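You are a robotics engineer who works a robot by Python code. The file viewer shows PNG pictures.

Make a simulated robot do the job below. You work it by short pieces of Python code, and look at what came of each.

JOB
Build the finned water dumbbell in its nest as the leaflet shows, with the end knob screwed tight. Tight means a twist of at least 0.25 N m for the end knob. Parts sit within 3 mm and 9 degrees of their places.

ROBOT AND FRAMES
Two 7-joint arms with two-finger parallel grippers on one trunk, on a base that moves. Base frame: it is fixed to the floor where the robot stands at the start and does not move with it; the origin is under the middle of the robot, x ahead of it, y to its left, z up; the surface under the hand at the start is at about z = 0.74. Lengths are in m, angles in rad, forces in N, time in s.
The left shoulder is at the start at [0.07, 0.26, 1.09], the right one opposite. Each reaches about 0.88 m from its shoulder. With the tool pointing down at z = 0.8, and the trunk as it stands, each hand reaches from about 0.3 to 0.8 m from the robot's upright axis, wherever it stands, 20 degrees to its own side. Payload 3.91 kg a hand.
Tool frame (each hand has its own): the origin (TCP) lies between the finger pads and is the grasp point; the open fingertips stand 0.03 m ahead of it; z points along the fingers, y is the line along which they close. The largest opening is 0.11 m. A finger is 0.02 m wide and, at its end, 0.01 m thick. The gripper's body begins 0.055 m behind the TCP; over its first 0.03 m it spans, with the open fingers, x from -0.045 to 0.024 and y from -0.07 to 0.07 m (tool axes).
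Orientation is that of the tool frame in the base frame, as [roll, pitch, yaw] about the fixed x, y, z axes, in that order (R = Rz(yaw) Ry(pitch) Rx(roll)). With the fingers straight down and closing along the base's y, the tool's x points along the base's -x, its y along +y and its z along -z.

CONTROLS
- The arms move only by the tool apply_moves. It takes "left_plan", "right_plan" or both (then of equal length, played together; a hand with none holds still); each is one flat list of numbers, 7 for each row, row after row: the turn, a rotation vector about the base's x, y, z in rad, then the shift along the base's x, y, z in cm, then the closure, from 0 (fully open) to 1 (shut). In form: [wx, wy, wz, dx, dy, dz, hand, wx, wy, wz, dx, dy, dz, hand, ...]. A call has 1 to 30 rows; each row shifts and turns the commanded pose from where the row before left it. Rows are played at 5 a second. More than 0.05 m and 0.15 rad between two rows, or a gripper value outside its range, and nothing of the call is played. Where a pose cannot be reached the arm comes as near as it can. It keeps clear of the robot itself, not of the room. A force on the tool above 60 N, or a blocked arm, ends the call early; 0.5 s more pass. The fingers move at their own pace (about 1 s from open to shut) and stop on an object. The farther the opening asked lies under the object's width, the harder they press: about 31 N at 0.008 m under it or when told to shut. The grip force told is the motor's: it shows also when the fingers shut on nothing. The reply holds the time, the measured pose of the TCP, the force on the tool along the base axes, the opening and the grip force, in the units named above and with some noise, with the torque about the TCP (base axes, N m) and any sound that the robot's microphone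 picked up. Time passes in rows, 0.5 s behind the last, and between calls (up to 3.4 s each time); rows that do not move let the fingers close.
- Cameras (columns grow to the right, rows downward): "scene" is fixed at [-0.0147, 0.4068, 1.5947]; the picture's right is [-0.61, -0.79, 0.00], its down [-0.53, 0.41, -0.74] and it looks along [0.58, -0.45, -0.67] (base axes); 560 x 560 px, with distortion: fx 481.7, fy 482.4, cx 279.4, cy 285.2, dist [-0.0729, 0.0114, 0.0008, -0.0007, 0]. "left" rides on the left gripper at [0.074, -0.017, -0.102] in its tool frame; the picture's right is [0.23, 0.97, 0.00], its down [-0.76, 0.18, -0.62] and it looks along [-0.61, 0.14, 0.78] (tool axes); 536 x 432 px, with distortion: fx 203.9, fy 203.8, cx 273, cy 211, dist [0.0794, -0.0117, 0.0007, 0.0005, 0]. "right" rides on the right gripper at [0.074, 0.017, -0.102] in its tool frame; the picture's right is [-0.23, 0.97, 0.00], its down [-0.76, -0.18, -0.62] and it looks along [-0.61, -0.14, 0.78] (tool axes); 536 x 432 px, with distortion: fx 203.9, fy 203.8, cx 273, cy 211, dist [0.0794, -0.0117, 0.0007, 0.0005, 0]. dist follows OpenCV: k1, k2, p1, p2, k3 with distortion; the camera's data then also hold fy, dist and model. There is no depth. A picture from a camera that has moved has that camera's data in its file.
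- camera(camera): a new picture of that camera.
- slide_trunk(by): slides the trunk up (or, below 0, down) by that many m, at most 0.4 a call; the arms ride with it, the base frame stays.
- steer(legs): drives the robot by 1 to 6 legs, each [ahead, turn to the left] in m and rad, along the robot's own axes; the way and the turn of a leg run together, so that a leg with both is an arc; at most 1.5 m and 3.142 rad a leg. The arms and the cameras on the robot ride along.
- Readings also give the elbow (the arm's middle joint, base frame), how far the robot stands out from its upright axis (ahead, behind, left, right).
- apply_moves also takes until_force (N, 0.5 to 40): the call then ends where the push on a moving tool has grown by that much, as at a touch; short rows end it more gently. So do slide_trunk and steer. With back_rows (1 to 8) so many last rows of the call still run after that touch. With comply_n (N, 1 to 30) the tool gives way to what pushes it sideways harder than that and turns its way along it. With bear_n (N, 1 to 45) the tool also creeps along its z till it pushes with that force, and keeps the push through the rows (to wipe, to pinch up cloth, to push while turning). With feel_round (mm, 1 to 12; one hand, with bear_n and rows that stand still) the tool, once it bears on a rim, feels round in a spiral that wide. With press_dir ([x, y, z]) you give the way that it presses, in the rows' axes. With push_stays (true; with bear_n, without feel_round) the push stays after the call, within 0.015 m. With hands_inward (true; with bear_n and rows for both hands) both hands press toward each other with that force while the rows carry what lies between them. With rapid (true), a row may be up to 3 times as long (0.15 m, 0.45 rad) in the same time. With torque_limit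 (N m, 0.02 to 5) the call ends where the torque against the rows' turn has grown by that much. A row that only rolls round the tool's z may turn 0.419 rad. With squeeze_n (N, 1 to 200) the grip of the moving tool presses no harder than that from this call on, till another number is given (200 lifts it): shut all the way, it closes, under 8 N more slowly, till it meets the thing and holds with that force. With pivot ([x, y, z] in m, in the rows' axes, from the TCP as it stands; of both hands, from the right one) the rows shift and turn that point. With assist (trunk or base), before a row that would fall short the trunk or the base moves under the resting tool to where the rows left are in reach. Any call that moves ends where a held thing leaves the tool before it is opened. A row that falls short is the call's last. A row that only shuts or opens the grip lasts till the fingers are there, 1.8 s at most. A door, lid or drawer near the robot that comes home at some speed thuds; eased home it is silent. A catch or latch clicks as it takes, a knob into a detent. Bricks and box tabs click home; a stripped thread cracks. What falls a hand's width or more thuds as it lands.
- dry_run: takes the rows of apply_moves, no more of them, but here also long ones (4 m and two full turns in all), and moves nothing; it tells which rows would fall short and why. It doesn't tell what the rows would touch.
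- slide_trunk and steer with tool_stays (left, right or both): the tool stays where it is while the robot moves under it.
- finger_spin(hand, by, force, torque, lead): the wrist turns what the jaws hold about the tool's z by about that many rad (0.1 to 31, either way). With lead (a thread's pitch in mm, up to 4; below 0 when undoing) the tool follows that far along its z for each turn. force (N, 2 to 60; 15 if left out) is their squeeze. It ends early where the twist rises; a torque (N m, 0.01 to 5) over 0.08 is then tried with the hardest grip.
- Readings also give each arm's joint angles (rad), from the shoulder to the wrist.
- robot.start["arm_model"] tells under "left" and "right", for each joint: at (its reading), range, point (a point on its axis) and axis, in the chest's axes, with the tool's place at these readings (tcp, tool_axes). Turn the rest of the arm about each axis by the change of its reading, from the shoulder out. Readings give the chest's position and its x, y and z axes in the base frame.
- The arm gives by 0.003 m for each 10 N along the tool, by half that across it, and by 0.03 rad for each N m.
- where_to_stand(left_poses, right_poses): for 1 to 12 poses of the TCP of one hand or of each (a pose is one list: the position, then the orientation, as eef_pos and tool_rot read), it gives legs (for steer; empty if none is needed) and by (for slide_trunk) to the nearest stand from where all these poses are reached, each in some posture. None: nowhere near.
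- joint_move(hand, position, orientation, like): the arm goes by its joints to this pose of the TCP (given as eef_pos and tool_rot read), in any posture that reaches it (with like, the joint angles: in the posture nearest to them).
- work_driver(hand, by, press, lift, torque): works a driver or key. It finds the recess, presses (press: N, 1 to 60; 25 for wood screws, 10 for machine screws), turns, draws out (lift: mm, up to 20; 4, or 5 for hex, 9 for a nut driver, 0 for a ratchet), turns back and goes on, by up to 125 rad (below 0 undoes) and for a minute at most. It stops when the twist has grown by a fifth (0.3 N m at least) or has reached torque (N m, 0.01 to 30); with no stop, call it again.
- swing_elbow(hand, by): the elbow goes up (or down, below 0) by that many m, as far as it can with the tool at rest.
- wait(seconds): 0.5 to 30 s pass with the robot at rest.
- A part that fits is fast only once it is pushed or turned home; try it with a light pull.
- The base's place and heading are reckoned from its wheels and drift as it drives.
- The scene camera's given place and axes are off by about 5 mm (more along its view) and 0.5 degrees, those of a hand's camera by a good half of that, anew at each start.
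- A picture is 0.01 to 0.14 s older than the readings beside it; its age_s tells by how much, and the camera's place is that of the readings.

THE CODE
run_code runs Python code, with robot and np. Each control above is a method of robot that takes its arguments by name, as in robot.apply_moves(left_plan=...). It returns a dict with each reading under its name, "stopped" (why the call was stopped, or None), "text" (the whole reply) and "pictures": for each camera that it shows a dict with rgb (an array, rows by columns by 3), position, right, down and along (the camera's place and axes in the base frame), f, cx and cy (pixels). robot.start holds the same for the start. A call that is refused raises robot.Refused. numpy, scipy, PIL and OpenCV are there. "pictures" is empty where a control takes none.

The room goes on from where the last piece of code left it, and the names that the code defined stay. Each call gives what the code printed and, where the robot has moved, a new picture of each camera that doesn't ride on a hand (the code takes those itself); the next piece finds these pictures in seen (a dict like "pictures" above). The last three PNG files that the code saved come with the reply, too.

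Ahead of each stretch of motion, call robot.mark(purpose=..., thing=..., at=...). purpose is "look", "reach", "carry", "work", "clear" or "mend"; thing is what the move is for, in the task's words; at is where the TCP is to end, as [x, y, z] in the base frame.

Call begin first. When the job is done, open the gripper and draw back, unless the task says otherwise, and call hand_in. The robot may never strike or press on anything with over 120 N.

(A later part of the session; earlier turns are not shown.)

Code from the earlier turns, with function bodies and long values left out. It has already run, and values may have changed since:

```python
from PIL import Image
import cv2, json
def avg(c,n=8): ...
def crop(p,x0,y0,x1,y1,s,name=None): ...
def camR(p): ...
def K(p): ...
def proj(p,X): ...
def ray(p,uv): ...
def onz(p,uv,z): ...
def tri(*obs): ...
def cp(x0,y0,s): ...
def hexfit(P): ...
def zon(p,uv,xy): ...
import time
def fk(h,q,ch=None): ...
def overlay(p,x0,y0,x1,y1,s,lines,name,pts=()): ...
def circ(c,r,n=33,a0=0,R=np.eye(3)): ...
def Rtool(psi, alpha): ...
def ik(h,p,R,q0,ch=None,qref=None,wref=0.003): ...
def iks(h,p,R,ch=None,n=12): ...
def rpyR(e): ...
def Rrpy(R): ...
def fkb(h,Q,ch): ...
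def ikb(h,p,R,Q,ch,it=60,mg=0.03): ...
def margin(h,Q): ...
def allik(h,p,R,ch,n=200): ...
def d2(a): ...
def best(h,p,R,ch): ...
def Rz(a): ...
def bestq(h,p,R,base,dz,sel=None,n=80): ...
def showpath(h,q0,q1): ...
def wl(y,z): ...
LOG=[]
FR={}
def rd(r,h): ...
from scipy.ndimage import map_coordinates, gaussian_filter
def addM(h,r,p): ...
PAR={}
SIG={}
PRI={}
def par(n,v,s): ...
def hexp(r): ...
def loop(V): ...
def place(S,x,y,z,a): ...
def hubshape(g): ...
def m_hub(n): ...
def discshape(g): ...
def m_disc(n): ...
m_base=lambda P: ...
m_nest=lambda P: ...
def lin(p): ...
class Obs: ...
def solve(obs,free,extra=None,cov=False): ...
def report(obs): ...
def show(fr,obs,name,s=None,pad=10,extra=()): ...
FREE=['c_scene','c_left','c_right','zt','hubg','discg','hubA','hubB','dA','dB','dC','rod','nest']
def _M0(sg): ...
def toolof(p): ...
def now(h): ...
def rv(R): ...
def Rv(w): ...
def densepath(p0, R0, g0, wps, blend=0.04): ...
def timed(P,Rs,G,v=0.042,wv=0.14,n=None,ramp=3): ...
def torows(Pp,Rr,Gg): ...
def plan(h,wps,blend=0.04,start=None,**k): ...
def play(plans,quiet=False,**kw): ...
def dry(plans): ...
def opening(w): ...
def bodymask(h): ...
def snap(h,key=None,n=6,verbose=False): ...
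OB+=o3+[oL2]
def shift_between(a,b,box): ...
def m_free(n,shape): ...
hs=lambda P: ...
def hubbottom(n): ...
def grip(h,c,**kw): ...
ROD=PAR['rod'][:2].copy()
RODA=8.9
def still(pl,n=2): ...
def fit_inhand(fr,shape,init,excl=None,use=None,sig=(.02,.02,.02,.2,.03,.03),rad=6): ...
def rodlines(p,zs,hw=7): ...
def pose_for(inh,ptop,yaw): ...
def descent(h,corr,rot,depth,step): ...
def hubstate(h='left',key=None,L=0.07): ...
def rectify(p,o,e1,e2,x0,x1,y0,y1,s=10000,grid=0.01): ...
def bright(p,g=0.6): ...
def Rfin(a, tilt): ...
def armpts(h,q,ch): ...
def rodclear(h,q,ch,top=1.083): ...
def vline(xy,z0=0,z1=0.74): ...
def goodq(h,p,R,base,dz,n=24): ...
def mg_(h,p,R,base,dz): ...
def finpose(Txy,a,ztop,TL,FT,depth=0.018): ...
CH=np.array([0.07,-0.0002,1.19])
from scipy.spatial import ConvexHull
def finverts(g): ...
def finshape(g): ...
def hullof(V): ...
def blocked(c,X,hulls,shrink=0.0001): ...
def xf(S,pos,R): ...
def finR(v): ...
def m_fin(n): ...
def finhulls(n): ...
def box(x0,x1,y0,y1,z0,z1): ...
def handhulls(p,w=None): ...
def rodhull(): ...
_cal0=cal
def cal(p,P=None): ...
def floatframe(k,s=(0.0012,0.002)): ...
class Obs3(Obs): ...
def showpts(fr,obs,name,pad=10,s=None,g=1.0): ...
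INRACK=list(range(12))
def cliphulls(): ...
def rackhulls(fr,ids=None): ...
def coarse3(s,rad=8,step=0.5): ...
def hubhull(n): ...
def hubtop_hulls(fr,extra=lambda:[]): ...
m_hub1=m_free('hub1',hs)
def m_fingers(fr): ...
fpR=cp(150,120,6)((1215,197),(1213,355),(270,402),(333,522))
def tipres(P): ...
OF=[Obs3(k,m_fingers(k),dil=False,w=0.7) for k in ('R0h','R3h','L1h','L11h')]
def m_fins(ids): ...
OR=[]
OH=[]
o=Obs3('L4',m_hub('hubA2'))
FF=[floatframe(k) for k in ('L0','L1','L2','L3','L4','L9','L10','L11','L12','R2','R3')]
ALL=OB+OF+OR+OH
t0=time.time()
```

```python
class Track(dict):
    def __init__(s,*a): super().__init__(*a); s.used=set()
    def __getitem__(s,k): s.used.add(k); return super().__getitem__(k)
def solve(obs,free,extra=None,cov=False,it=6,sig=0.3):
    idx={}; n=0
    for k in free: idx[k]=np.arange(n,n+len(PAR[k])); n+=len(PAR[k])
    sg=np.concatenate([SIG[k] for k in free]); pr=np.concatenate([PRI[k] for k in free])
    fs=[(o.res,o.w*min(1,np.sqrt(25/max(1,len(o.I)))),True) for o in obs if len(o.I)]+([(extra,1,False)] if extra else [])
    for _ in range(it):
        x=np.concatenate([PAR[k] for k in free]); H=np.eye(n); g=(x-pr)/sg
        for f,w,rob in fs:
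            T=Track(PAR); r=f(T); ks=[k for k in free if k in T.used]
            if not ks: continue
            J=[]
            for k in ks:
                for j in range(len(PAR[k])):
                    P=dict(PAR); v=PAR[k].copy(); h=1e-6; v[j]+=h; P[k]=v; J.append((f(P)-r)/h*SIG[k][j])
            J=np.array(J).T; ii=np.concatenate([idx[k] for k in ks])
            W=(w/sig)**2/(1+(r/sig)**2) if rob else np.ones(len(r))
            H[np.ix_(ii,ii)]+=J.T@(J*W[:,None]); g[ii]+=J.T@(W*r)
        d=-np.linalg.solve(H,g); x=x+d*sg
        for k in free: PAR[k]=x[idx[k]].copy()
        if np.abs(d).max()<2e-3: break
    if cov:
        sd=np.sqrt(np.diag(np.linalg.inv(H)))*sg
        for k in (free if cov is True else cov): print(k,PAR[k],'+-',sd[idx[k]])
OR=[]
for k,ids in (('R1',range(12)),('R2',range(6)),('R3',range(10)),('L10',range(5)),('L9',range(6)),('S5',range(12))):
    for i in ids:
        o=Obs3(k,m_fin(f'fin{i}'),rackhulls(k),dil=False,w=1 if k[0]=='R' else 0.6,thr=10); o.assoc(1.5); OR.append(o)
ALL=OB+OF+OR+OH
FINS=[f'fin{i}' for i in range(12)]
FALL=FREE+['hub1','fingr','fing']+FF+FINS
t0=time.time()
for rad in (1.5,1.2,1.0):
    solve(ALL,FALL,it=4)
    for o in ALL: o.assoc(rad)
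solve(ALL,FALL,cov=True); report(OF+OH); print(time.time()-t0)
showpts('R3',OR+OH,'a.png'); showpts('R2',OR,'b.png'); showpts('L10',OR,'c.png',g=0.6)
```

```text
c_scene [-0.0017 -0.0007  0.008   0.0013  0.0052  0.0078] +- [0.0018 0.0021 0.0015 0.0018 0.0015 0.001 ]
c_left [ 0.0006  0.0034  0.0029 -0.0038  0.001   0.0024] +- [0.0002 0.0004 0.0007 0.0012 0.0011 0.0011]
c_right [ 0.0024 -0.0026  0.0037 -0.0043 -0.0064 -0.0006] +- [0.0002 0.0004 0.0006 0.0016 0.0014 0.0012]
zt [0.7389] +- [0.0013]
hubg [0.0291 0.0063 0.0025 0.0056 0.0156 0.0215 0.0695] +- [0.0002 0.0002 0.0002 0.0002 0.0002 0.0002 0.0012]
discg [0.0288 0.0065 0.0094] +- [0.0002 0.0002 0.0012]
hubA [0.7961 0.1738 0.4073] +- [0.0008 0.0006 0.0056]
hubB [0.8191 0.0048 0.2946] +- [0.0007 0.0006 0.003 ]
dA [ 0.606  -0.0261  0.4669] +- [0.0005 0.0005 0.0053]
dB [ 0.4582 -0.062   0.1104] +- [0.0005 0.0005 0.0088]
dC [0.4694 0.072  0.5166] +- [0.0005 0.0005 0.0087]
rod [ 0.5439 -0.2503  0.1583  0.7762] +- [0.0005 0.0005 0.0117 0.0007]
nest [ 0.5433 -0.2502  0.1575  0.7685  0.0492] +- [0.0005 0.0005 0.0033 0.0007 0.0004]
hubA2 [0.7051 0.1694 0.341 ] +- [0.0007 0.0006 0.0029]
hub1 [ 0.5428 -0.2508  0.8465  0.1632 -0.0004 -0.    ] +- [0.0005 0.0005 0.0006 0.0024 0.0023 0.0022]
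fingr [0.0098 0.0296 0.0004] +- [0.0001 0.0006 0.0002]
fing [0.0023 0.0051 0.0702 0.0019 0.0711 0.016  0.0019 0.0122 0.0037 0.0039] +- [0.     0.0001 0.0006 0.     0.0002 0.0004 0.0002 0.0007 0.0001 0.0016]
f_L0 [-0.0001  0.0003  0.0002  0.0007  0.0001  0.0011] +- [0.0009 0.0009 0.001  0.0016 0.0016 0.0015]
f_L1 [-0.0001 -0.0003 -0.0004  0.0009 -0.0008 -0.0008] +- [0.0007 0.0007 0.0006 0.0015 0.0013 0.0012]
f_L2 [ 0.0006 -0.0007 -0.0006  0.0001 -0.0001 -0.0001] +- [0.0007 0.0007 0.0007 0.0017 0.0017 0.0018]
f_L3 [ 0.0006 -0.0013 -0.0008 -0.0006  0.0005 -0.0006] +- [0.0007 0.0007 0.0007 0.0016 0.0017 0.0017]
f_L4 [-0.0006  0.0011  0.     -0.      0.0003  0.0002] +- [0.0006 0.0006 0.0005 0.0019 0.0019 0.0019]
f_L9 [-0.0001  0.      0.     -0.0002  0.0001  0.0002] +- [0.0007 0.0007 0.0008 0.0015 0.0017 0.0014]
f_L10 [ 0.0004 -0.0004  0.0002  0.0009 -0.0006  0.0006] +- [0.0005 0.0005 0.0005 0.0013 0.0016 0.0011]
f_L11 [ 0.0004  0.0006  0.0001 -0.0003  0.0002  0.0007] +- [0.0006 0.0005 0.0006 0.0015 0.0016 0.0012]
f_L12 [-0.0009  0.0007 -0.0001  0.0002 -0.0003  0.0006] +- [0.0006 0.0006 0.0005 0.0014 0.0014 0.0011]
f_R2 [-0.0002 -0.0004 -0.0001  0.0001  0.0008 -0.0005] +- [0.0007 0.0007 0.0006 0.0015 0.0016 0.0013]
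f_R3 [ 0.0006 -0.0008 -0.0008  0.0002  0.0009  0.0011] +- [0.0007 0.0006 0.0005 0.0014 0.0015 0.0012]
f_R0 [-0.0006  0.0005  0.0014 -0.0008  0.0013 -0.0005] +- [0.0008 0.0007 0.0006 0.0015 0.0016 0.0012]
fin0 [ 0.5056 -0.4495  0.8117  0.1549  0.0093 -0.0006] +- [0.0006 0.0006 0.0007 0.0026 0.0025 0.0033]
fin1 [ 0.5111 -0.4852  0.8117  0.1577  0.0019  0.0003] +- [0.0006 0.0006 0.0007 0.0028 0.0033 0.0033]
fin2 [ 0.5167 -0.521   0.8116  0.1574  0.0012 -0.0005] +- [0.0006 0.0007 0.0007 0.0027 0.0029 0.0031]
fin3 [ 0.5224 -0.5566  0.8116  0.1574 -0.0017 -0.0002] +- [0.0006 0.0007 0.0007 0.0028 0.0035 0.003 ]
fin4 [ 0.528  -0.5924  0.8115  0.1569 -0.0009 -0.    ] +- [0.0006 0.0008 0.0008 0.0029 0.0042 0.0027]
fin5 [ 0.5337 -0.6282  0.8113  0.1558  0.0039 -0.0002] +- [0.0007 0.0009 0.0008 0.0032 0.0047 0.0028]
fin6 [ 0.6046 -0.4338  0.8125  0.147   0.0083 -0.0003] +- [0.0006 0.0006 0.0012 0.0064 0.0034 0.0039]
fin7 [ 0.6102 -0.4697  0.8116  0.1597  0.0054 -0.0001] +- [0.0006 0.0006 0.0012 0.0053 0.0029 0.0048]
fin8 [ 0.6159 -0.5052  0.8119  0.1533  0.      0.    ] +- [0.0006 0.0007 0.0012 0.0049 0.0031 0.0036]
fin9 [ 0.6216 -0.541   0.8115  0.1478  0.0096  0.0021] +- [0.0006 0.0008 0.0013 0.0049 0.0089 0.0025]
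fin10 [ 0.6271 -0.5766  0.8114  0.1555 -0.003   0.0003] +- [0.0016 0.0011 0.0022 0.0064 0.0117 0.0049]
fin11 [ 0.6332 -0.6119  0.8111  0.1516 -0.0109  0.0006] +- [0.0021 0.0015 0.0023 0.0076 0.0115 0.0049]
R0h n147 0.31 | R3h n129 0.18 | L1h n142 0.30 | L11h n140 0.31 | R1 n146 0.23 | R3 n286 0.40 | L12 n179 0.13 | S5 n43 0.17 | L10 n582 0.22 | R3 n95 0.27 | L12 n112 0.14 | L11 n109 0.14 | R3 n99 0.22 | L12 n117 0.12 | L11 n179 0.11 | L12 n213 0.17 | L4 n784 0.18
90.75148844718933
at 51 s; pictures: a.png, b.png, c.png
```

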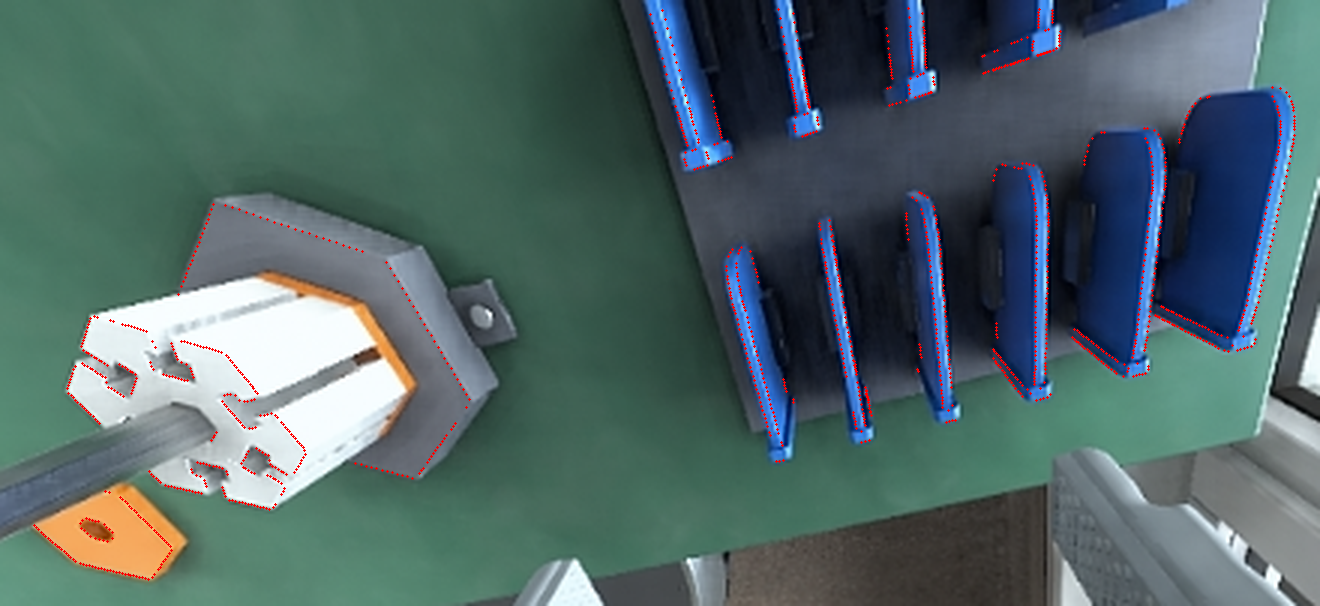

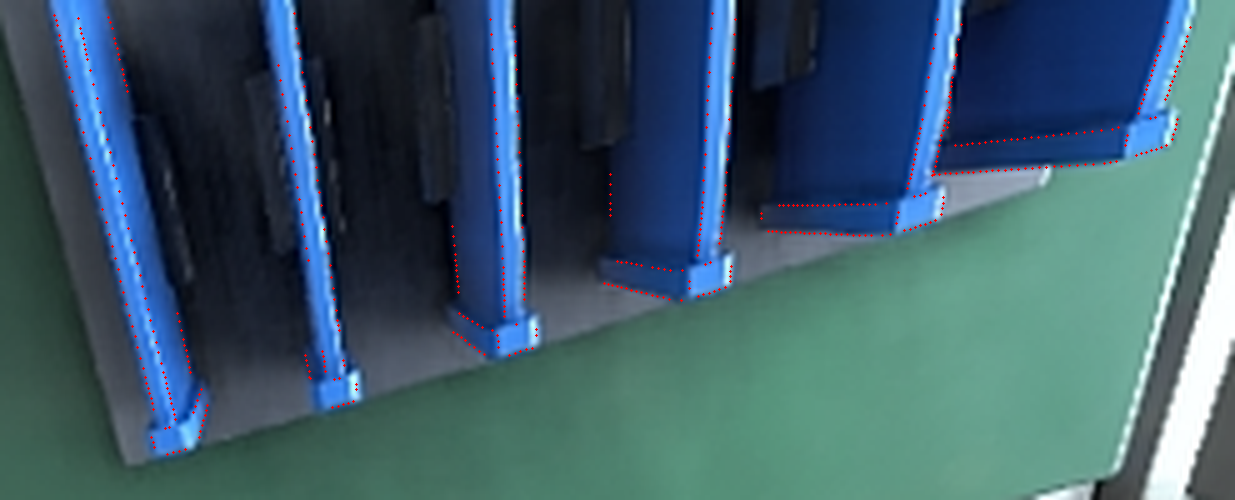

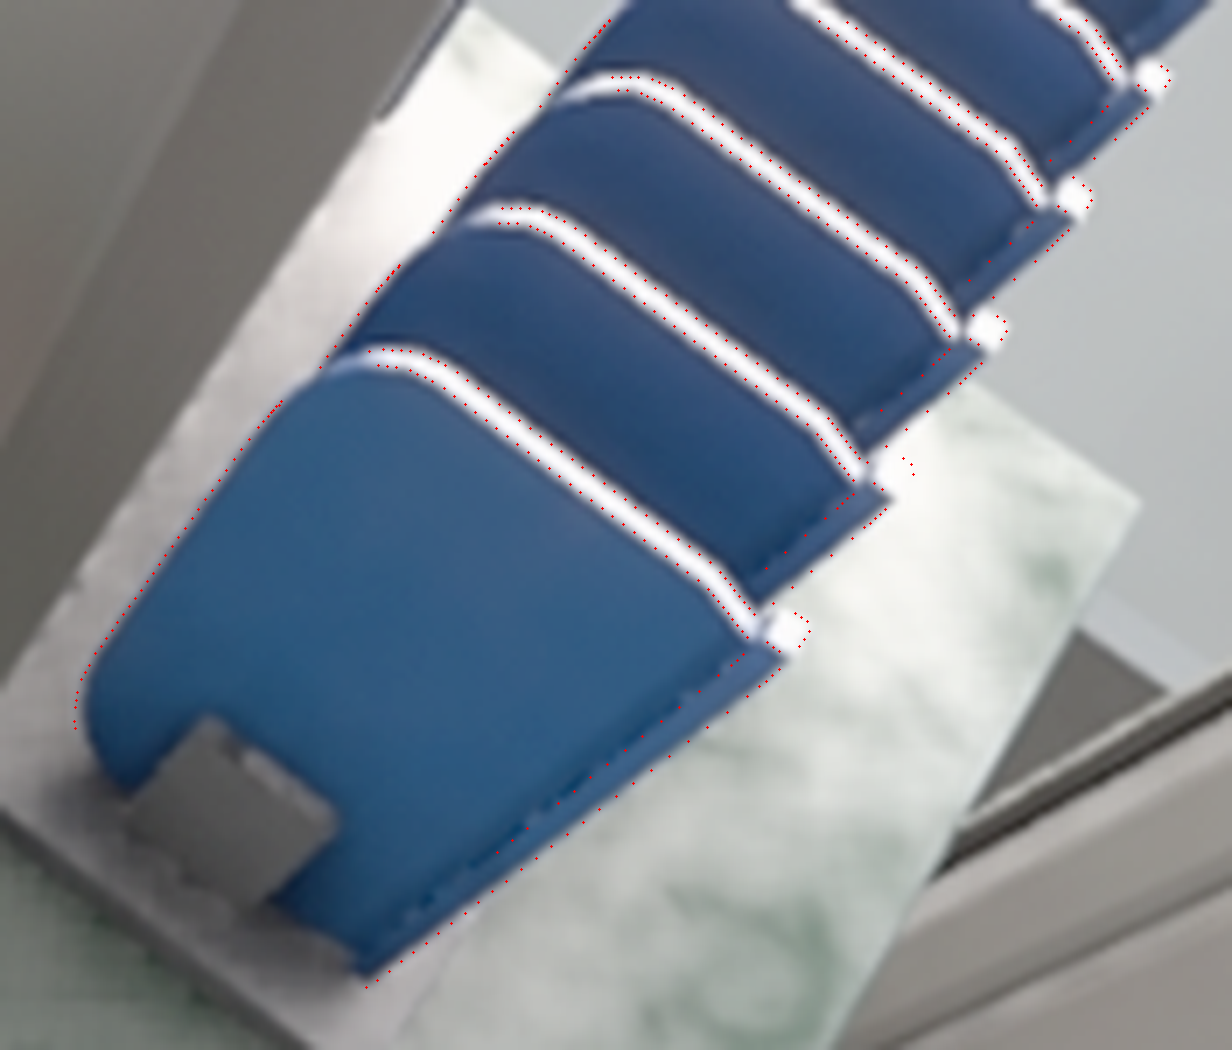

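```python
TL,FT,DP=14,0.029,0.0175
ROD=PAR['hub1'][:2].copy()
def fingrasp(i):
    v=PAR[f'fin{i}']; return finpose(v[:2],9.0,v[2],TL,FT,DP)
pg,Rg=fingrasp(0)
pl=plan('right',[(pg+[0,0,0.07],Rg,opening(0.018)),(pg+[0,0,0.032],Rg,None)],blend=0.03,v=0.028)
print(len(pl),pg,dry({'right':pl}))
robot.mark(purpose='reach',thing='first fin',at=list(pg))
r=play({'right':still(pl)})
p=snap('right','R4'); print(toolof(p)[0]-pg,rv(toolof(p)[1]@Rg.T))
def locate(fr,objs,rad=4,hulls=None,show_=None,w=2,s=(0.002,0.001)):
    # the frame's own offset against known things
    k=floatframe(fr,s); obs=[Obs3(fr,m,hulls,dil=False,thr=10,w=w) for m in objs]
    for o in obs: o.coarse(rad)
    for rad_ in (1.5,1.2,1.0):
        solve(obs,[k],it=4)
        for o in obs: o.assoc(rad_)
    solve(obs,[k],cov=True); report(obs)
    if show_: showpts(fr,obs,show_)
    return PAR[k],obs
off,obs=locate('R4',[m_fins([0,1,2,3])],hulls=rackhulls('R4'),show_='a.png')
crop(p,0,0,536,432,2,'b.png')
```

```text
7 [ 0.5414 -0.4438  0.8233] every row is in reach
right: pos [ 0.543  -0.4433  0.8539] rot [-3.141  0.244  0.155] F [-0.5, -0.1, -0.4] T [0.02, -0.02, -0.02] w 0.0184 g 0.0 q [1.81, 0.803, -2.318, 1.592, -1.201, 0.291, -1.002]
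["right joints allow a turn about the tool's z of: [4.014, -1.92]"]
[0.0013 0.0006 0.0301] [-0.0005 -0.0007 -0.0019]
f_R4 [ 0.0013 -0.0007 -0.0013  0.0003  0.0001  0.0009] +- [0.0002 0.0001 0.0001 0.0008 0.001  0.0007]
R4 n914 0.37
at 52 s; pictures: scene, a.png, b.png
```

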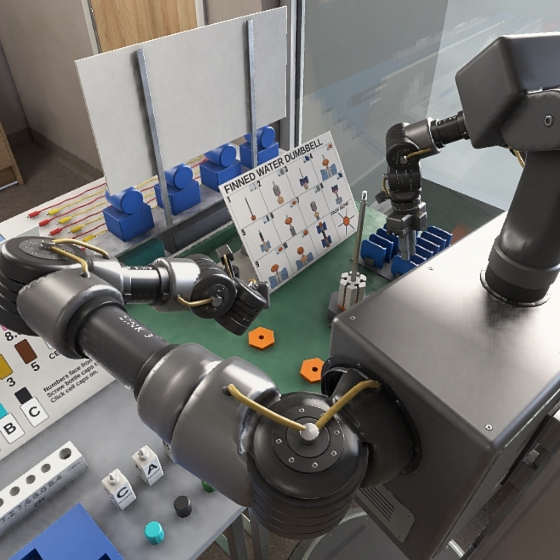

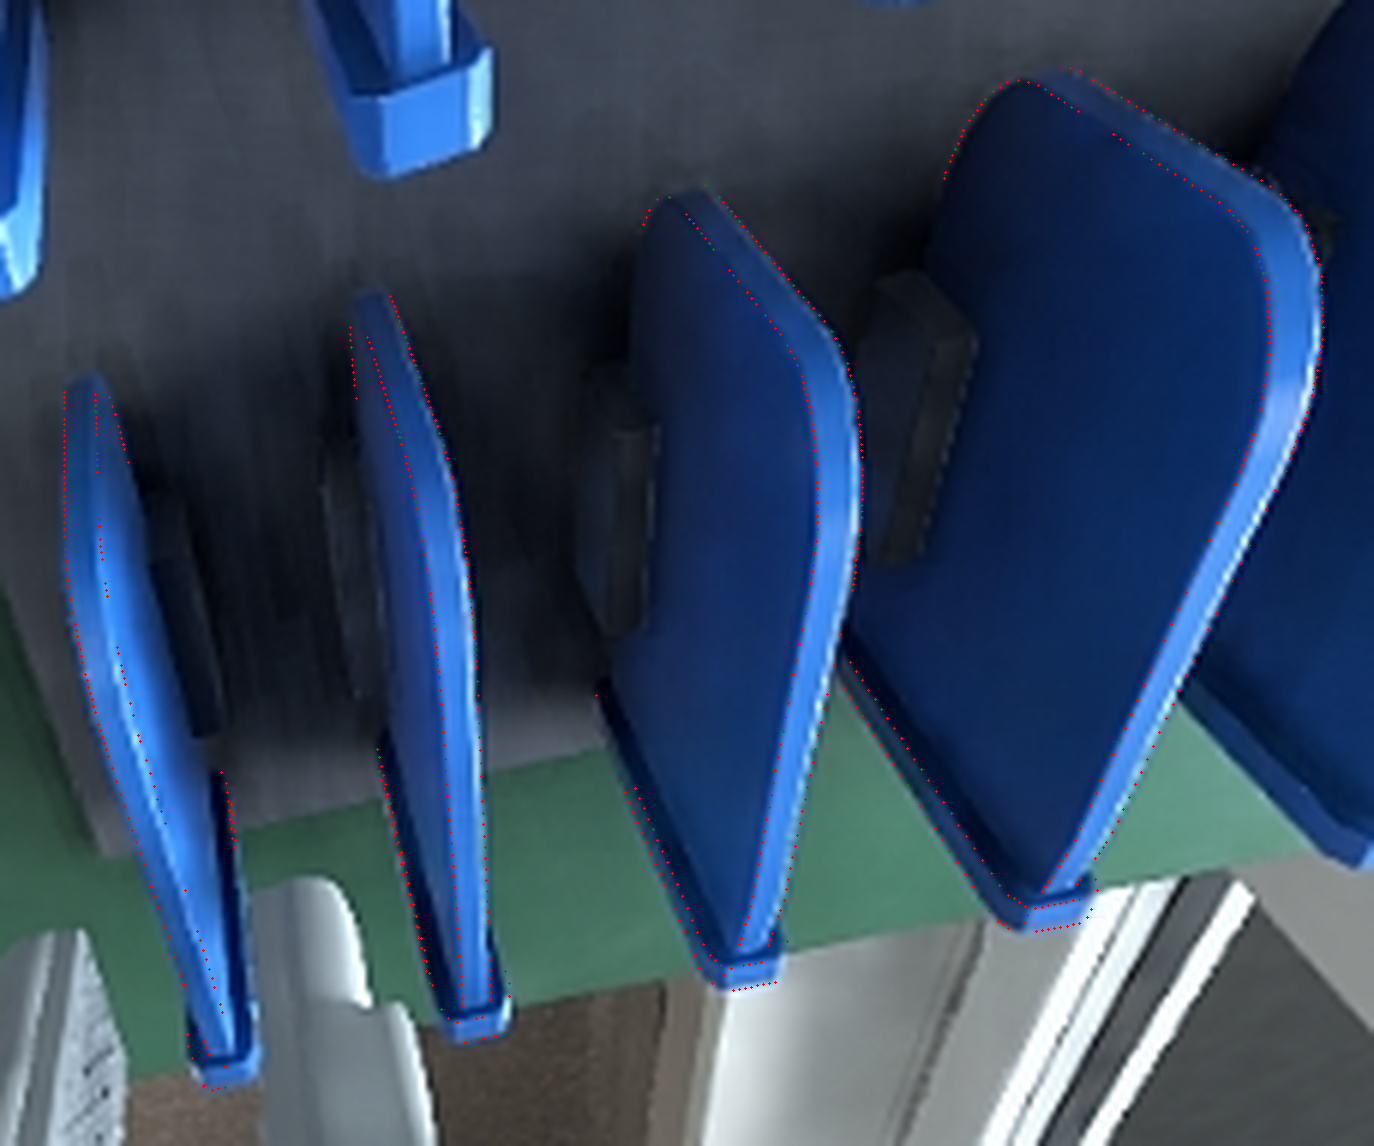

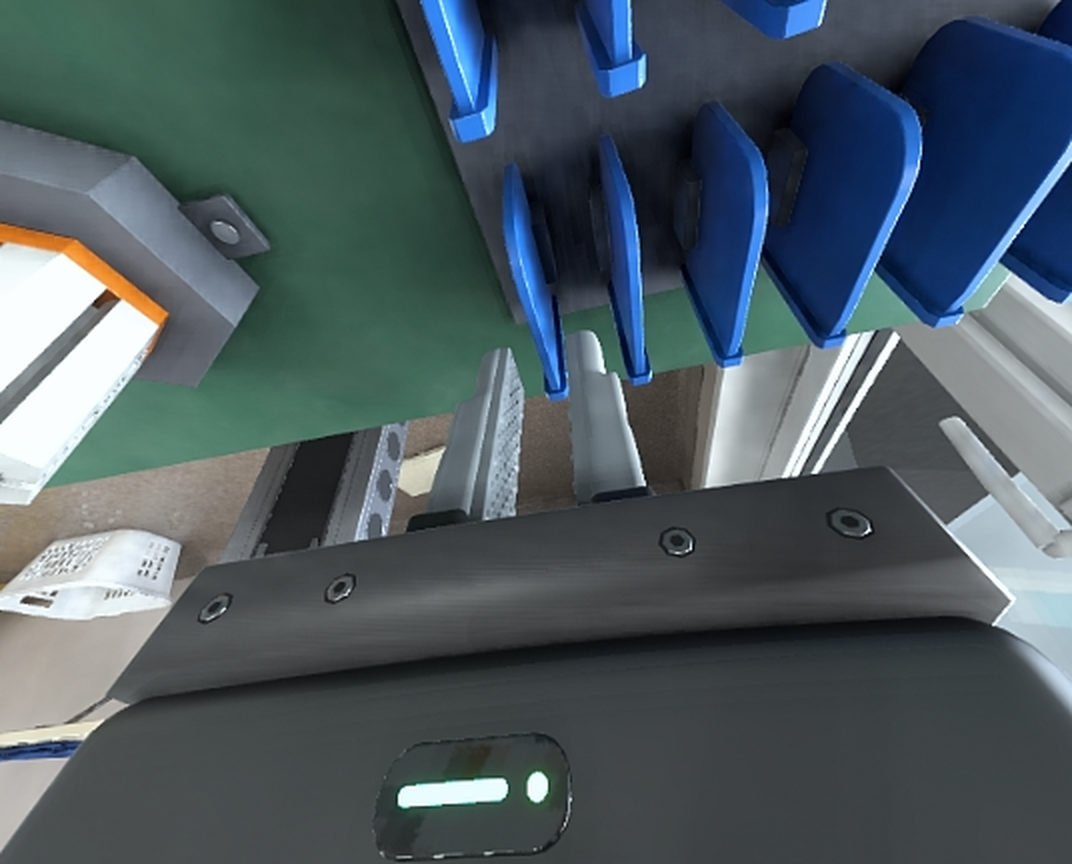

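```python
def truetool(fr):
    p=FR[fr]; d=PAR.get('f_'+fr,np.zeros(6)); q=dict(p); q['position']=p['position']+d[:3]; q['right'],q['down'],q['along']=camR(p)@Rv(d[3:]).T
    return toolof(q)
pl=plan('right',[(pg,Rg,None)],start=truetool('R4'),v=0.012)
r=play({'right':still(pl,1)})
p=snap('right','R5'); off,obs5=locate('R5',[m_fins([0,1,2,3])],hulls=rackhulls('R5'),show_='a.png'); print(truetool('R5')[0]-pg)
r=grip('right',1.0)
p=snap('right','R6'); off,obs6=locate('R6',[m_fins([1,2,3])],hulls=rackhulls('R6')); print(truetool('R6')[0]-pg)
crop(p,200,40,400,240,6,'b.png')
```

```text
right: pos [ 0.5398 -0.4431  0.8247] rot [3.14  0.244 0.155] F [0.6, 1.0, 0.2] T [0.0, 0.01, -0.01] w 0.0184 g 0.0 q [1.702, 0.813, -2.246, 1.55, -1.203, 0.232, -1.026]
["right joints allow a turn about the tool's z of: [4.014, -1.92]"]
f_R5 [ 0.0013  0.0002 -0.0011  0.0001 -0.      0.0001] +- [0.0001 0.0001 0.0001 0.0008 0.0009 0.0007]
R5 n908 0.39
[ 0.0004 -0.0009  0.0002]
right: pos [ 0.5395 -0.4429  0.8242] rot [-3.141  0.244  0.155] F [0.8, 0.4, 0.5] T [-0.05, 0.03, 0.01] w 0.0028 g 31.4 q [1.703, 0.815, -2.244, 1.552, -1.204, 0.232, -1.025]
["right joints allow a turn about the tool's z of: [4.014, -1.92]"]
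f_R6 [ 0.002  -0.0006 -0.0022  0.0003  0.0001  0.0013] +- [0.0001 0.0001 0.0001 0.0008 0.0009 0.0006]
R6 n755 0.38
[ 0.0003 -0.0004  0.001 ]
at 55 s; pictures: scene, a.png, b.png
```

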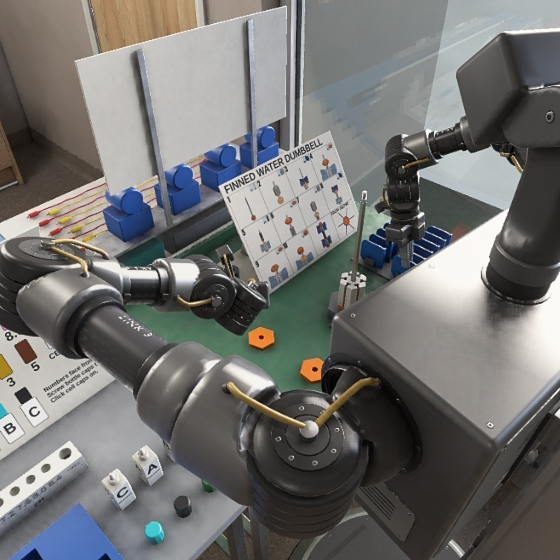

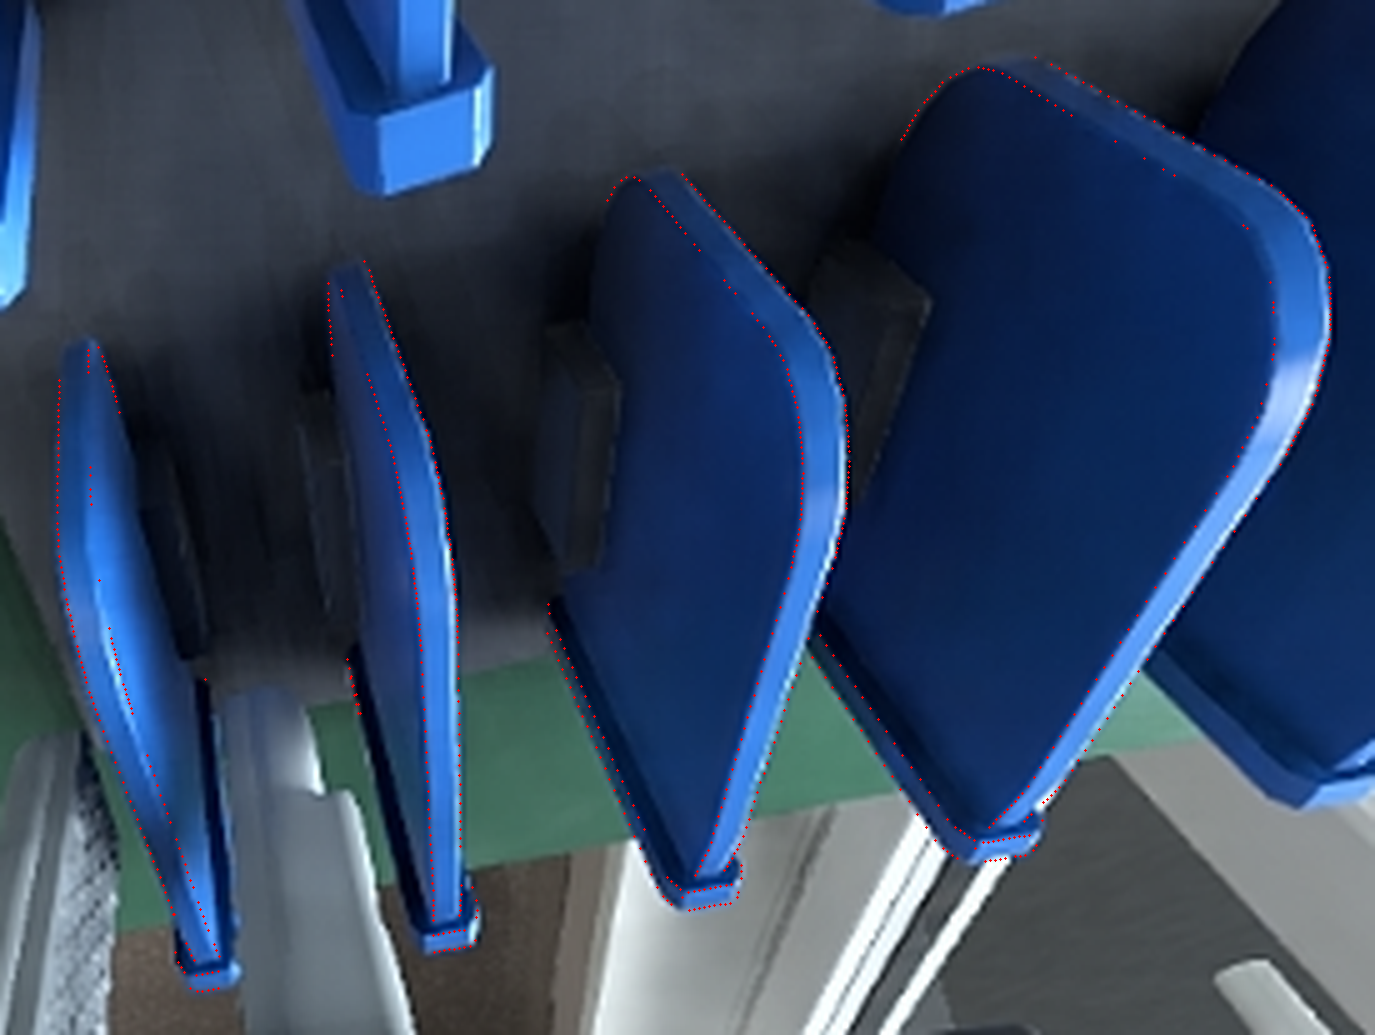

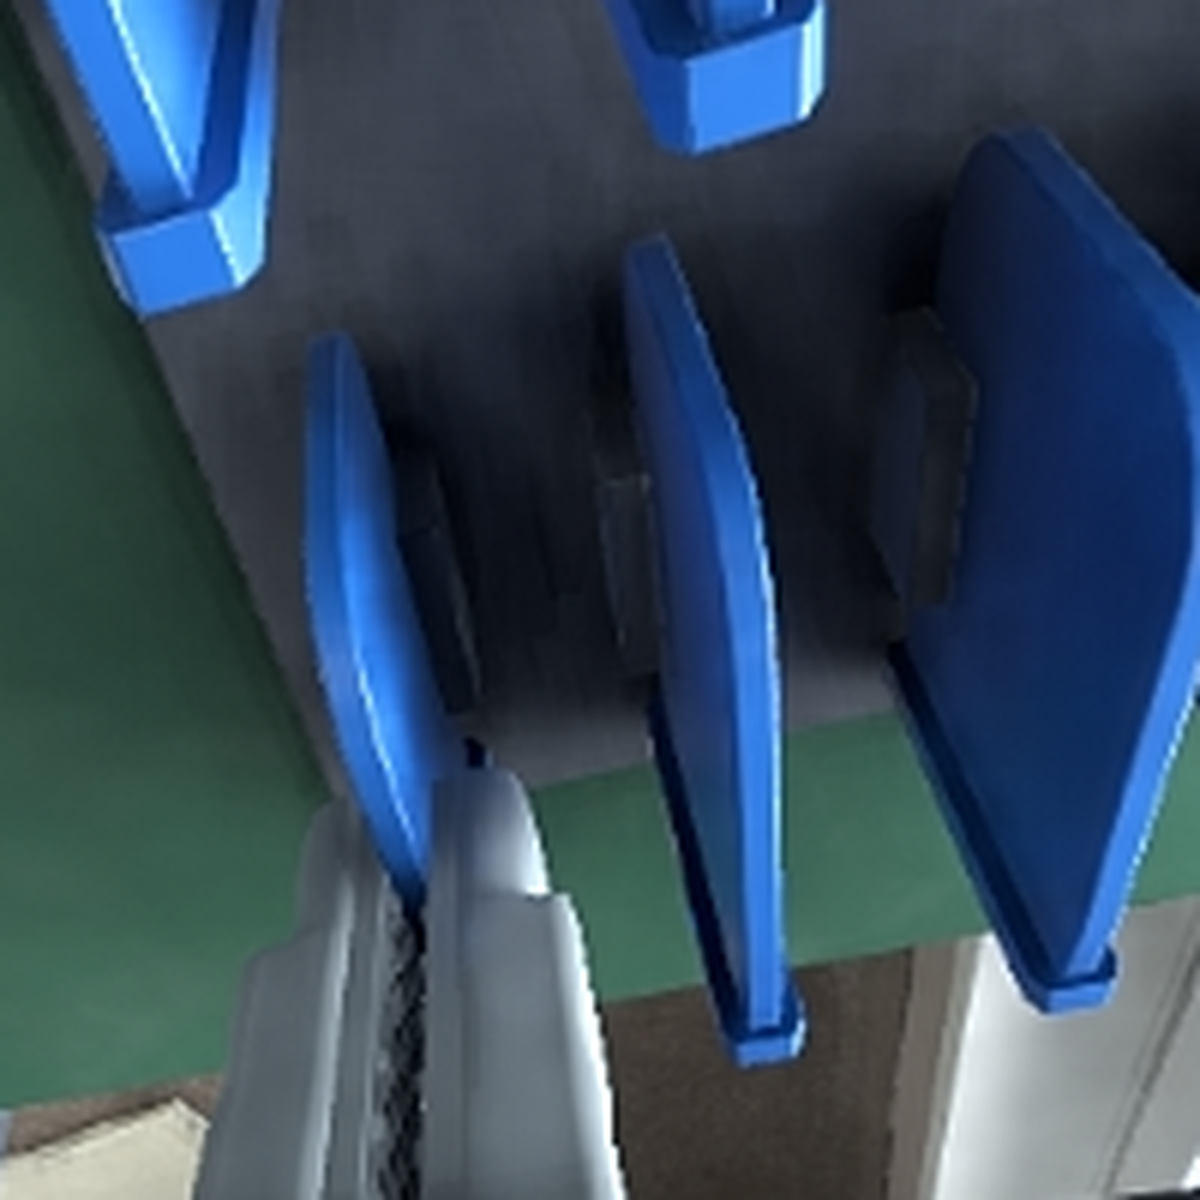

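```python
HUBA=np.degrees(PAR['hub1'][3]); print(HUBA)
HUBA=9.2
RS=0.01855
def slotpose(a,gap,ztop=None,rr=RS,inh_=None):
    # tool pose that puts the fin's T over the slot at angle a, its lower end gap above the hub's top
    ztop=PAR['hub1'][2] if ztop is None else ztop
    T=np.r_[ROD+rr*d2(a),ztop+gap+0.070]
    if inh_ is None: return finpose(T[:2],a,T[2],TL,FT,DP)
    return pose_for(inh_,T,a)
def checkpath(h,rows,q0,start,label=''):
    p,R=start; q=np.array(q0); cl=[]; mgs=[]
    for row in rows:
        p=p+row[3:6]/100; R=Rv(row[:3])@R
        Q,e=ikb(h,p,R,q,CH,it=12); q=Q[0]; cl.append(rodclear(h,q,CH)); mgs.append((margin(h,q),e[0]))
    print(label,'rows',len(rows),'rod clear',np.round(min(cl),3),'margin',np.round(min(m for m,_ in mgs),2),'err',np.round(max(e for _,e in mgs),4),'q end',q.round(2))
a=HUBA-30
st=truetool('R6'); ps,Rs_=slotpose(a,0.03)
po,_=slotpose(a,0.03,rr=0.06)
pl=plan('right',[(st[0]+[0,0,0.095],st[1],None),(po,Rs_,None),(ps,Rs_,None)],start=st,blend=0.04,v=0.035)
checkpath('right',pl,LOG[-1]['right_joint angles'],st); print(dry({'right':pl}))
robot.mark(purpose='carry',thing='first fin',at=list(slotpose(a,-0.07)[0]))
r=play({'right':still(pl,3)}); INRACK.remove(0)
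p=snap('right','R7'); print(toolof(p)[0]-ps,np.array(r['right_eef_pos'])-ps,rv(toolof(p)[1]@Rs_.T))
crop(p,190,60,370,240,7,'a.png')
p=snap('left','L13'); crop(p,420,100,536,230,9,'b.png')
```

```text
9.352411454303663
 rows 11 rod clear 0.017 margin 0.07 err 0.0 q end [ 1.83  0.56 -1.96  1.57 -1.38  0.46 -0.24]
every row is in reach
right: pos [ 0.5911 -0.2692  0.9601] rot [-3.14   0.246 -0.359] F [-0.9, 0.2, -0.3] T [0.02, 0.04, -0.01] w 0.0028 g 31.4 q [1.902, 0.552, -2.07, 1.609, -1.286, 0.511, -0.199]
["right joints allow a turn about the tool's z of: [3.142, -2.967]"]
[-0.0018  0.001   0.0024] [-0.0029  0.001   0.002 ] [ 0.0029 -0.0004  0.0046]
at 58 s; pictures: scene, a.png, b.png
```

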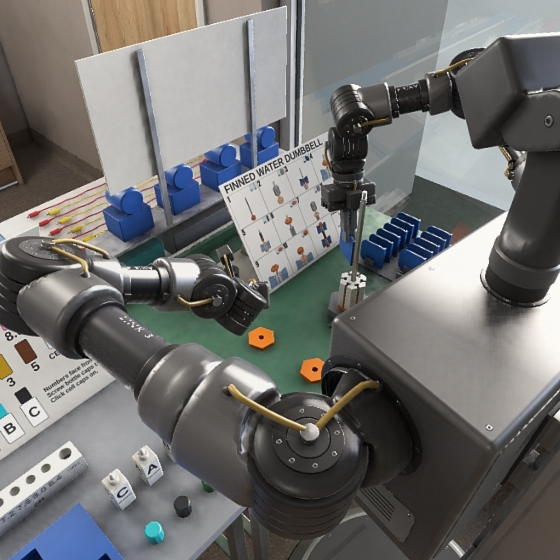

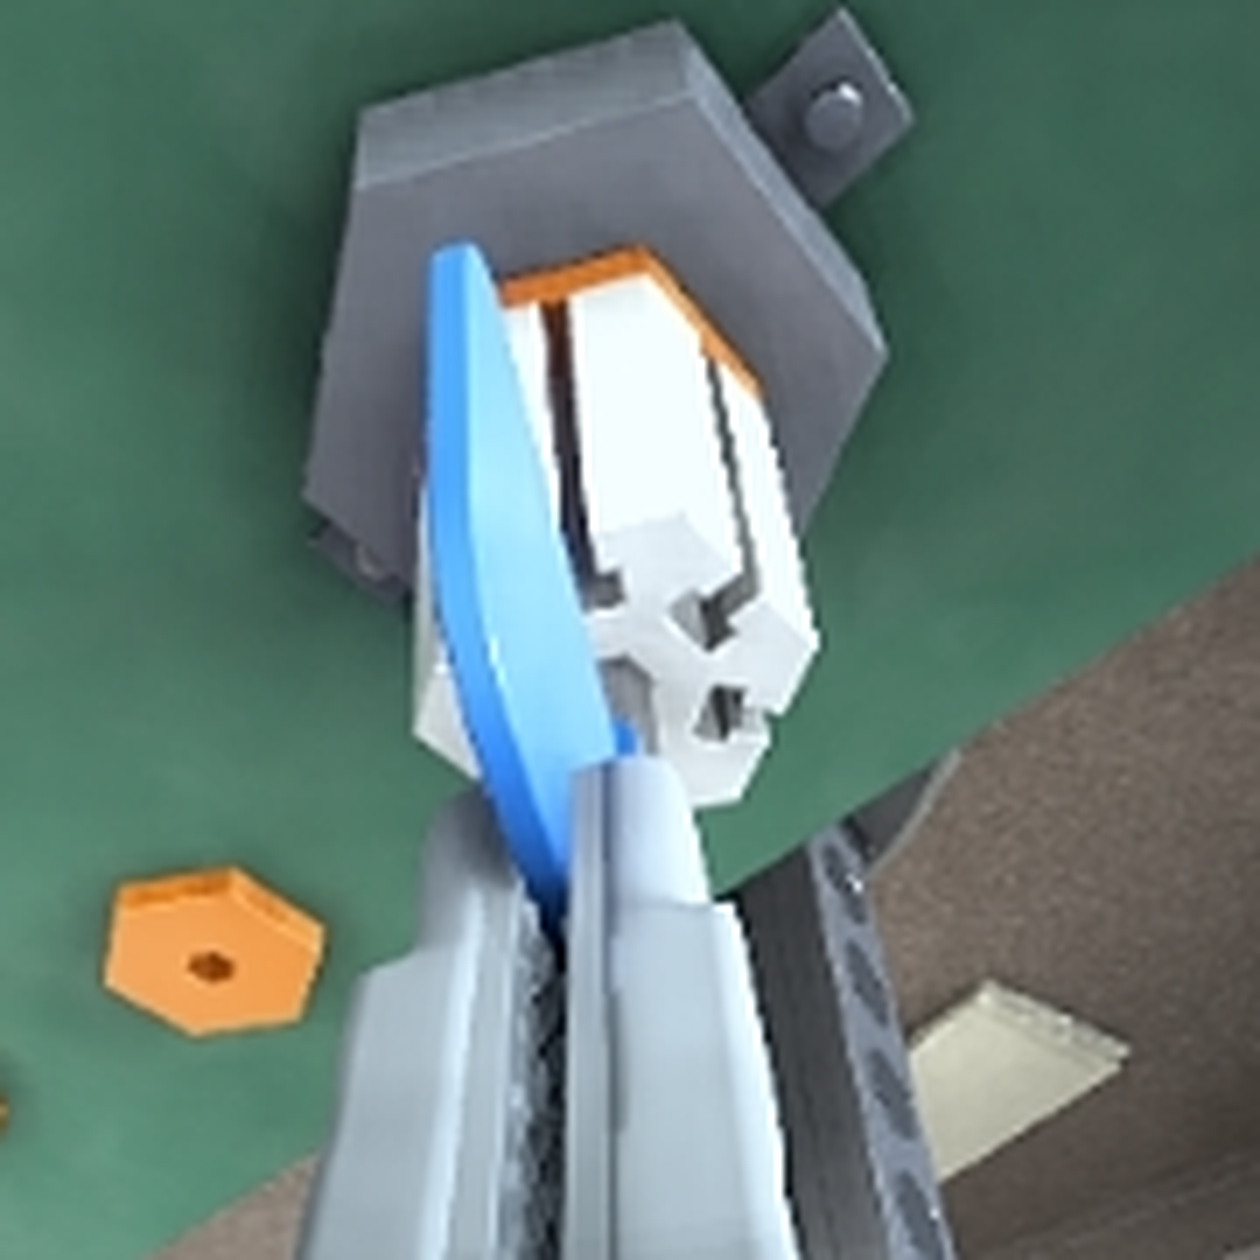

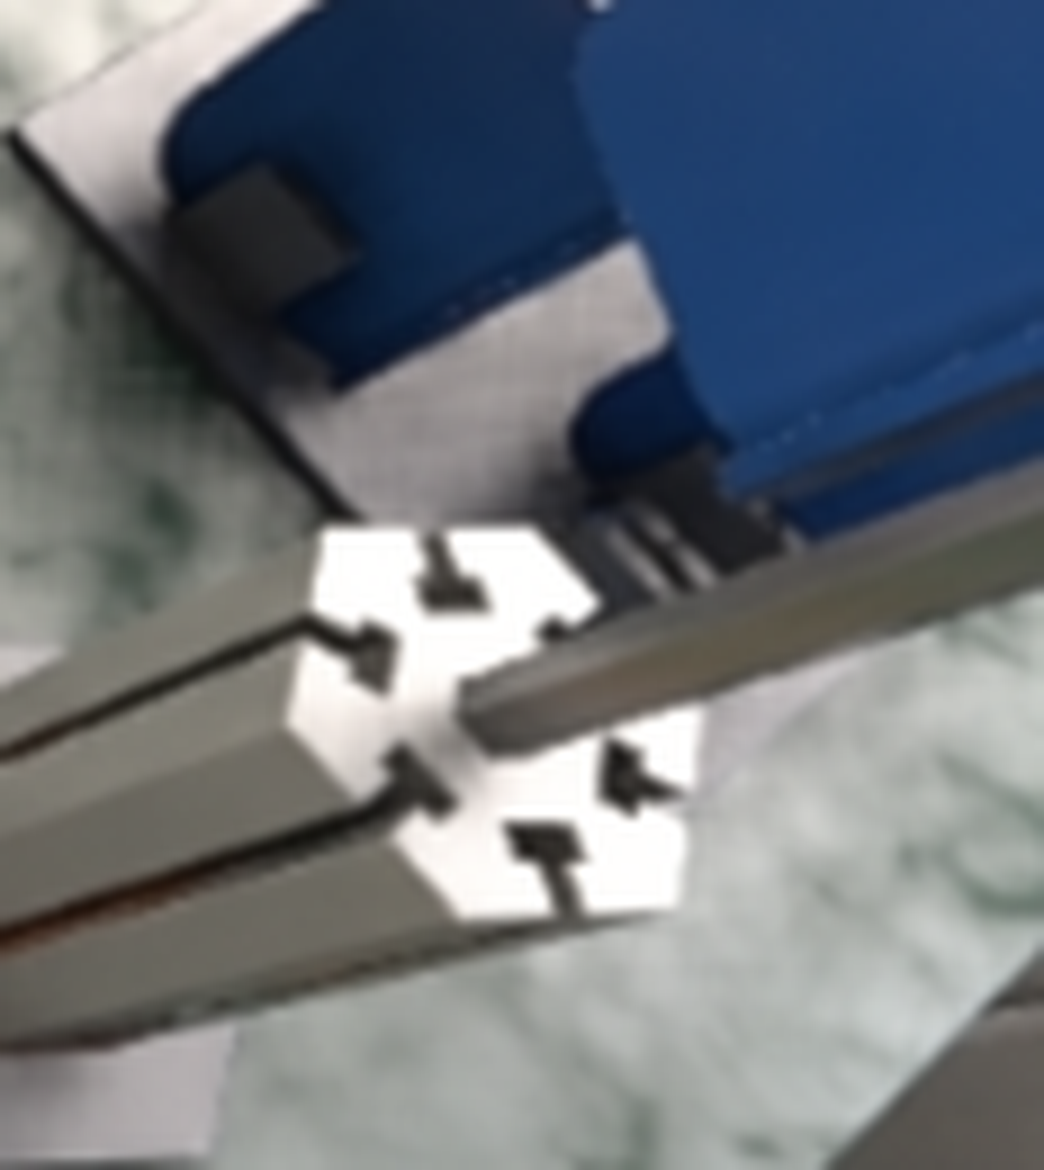

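```python
def toolP(fr,P):
    p=FR[fr]; d=P['f_'+fr]; q=dict(p); q['position']=p['position']+d[:3]; q['right'],q['down'],q['along']=camR(p)@Rv(d[3:]).T
    return toolof(q)
def inh_from(fr,i):
    pt,Rt=truetool(fr); v=PAR[f'fin{i}']; Rf=Rz(np.radians(9.0)); return Rt.T@(v[:3]-pt),Rt.T@Rf
def heldP(P,base):
    d=P['held']; return base[0]+base[1]@d[:3],base[1]@Rv(d[3:])
def heldworld(fr,P,base):
    pt,Rt=toolP(fr,P); a_,B=heldP(P,base); return pt+Rt@a_,Rt@B
def m_held(fr,base): return lambda P:xf(finshape(P['fing']),*heldworld(fr,P,base))
def heldhulls(fr,base): return [hullof(xf(V,*heldworld(fr,PAR,base))) for V in finverts(PAR['fing'])]
def m_hubside(n):
    def f(P):
        v=P[n]; g=P['hubg']; a_=g[0]; S=[]
        for k in range(6):
            t=np.pi/6+k*np.pi/3; c,s=np.cos(t),np.sin(t); w=a_*np.tan(np.pi/6)
            pt=lambda u,vv,z:(c*u-s*vv,s*u+c*vv,z)
            S+=[[pt(a_,g[2],-0.002),pt(a_,g[2],-0.068)],[pt(a_,-g[2],-0.068),pt(a_,-g[2],-0.002)],[pt(a_,w,-0.002),pt(a_,w,-0.068)],[pt(a_,-w,-0.07),pt(a_,-g[2],-0.07)],[pt(a_,g[2],-0.07),pt(a_,w,-0.07)]]
        return xf(np.array(S),v[:3],Rv([v[4],v[5],0])@Rz(v[3]))
    return f
def basehull(): return [hullof(np.array([place(hexp(0.029),*ROD,z,np.radians(HUBA)) for z in (0.76,0.7765)]))]
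PLACED=[]   # (angle, top z)
def placedhulls(): return [hullof(xf(V*[1,1.3,1],np.r_[ROD+RS*d2(a_),z],Rz(np.radians(a_)))) for a_,z in PLACED for V in finverts(PAR['fing'])]
def grow(H,d): return [E-np.array([0,0,0,d]) for E in H]
def hubhull(n): return [hullof(np.array([place(hexp(PAR['hubg'][0]-0.0002),*PAR[n][:2],PAR[n][2]-dz,PAR[n][3]) for dz in (0.0,0.07)]))]
def measure_fin(fr,base,hub='hub1',left=None,showit=True,rad=4,fresh=True,others=True):
    k=floatframe(fr,(0.0015,0.0012))
    if fresh: par('held',np.zeros(6),np.array([.0008,.001,.0008,.012,.008,.008]))
    def stat(f): return lambda:rodhull()+hubhull(hub)+basehull()+placedhulls()+handhulls(FR[f])+(handhulls(FR[fr]) if f!=fr else [])+grow(heldhulls(fr,base),0.0012)
    obs=[Obs3(fr,m_free(hub,hs),stat(fr),thr=10,w=3),Obs3(fr,m_hubside(hub),stat(fr),thr=10,w=1.5,dil=False)]
    if hub=='hub1' and others: obs.append(Obs3(fr,m_nest,stat(fr),thr=6,w=1.2,dil=False))
    oh=Obs3(fr,m_held(fr,base),lambda:heldhulls(fr,base)+handhulls(FR[fr])+rodhull()+hubhull(hub),thr=10,w=3,dil=False)
    sh=obs[0].coarse(rad); solve(obs[:1],[k],it=3)
    for o in obs: o.assoc(1.5)
    oh.coarse(2); obs.append(oh); free=[k,'held']
    if left:
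        free.append(floatframe(left,(0.0015,0.0012))); o=Obs3(left,m_free(hub,hs),stat(left),thr=10,w=2); o.coarse(3); solve([o],free[-1:],it=3); solve(obs,free[:2],it=3)
        o2=Obs3(left,m_held(fr,base),lambda:heldhulls(fr,base)+handhulls(FR[left])+handhulls(FR[fr])+rodhull()+hubhull(hub)+placedhulls(),thr=6,w=1.5,dil=False); o2.assoc(1.5); obs+=[o,o2]
    for rad_ in (1.5,1.2,1.0):
        solve(obs,free,it=3)
        for o in obs: o.assoc(rad_)
    solve(obs,free,cov=free[:2] if showit else False); 
    if showit: report(obs); showpts(fr,obs,'a.png',pad=6)
    if showit and left: showpts(left,obs,'b.png',pad=6)
    return obs
def fin_err(fr,base,a,hub='hub1'):
    pw,Rw=heldworld(fr,PAR,base); B=Rz(np.radians(a)); bot=pw-0.070*Rw[:,2]
    e=B.T@(bot-np.r_[PAR[hub][:2]+RS*d2(a),PAR[hub][2]]); w=rv(B.T@Rw)
    print('T end: radial %.2f sideways %.2f height %.2f mm; roll %.4f pitch %.4f yaw %.4f'%(*(e*1000),*w)); return e,w
base0=inh_from('R6',0)
obs=measure_fin('R7',base0); fin_err('R7',base0,a)
obs=measure_fin('R7',base0,left='L13'); fin_err('R7',base0,a)
```

```text
f_R7 [ 0.0003 -0.0011 -0.0023  0.0003  0.0015 -0.0001] +- [0.0003 0.0003 0.0002 0.0009 0.001  0.001 ]
held [-0.0014  0.0006 -0.0017 -0.0037  0.0175 -0.0006] +- [0.0003 0.0002 0.0006 0.001  0.0043 0.0017]
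R7 n107 0.38 | R7 n149 0.30 | R7 n98 0.42 | R7 n160 0.34
T end: radial -4.63 sideways 0.04 height 27.55 mm; roll -0.0022 pitch 0.0199 yaw 0.0070
f_R7 [ 0.0001 -0.0011 -0.0022  0.0003  0.0006 -0.0003] +- [0.0002 0.0002 0.0002 0.0009 0.0009 0.001 ]
held [-0.0013  0.0002 -0.0004 -0.0016  0.0238  0.0041] +- [0.0002 0.0001 0.0002 0.0008 0.0032 0.0015]
R7 n105 0.38 | R7 n148 0.30 | R7 n97 0.41 | R7 n158 0.33 | L13 n178 0.12 | L13 n33 0.49
T end: radial -4.98 sideways -0.24 height 28.82 mm; roll 0.0003 pitch 0.0255 yaw 0.0114
at 58 s; pictures: a.png, b.png
```

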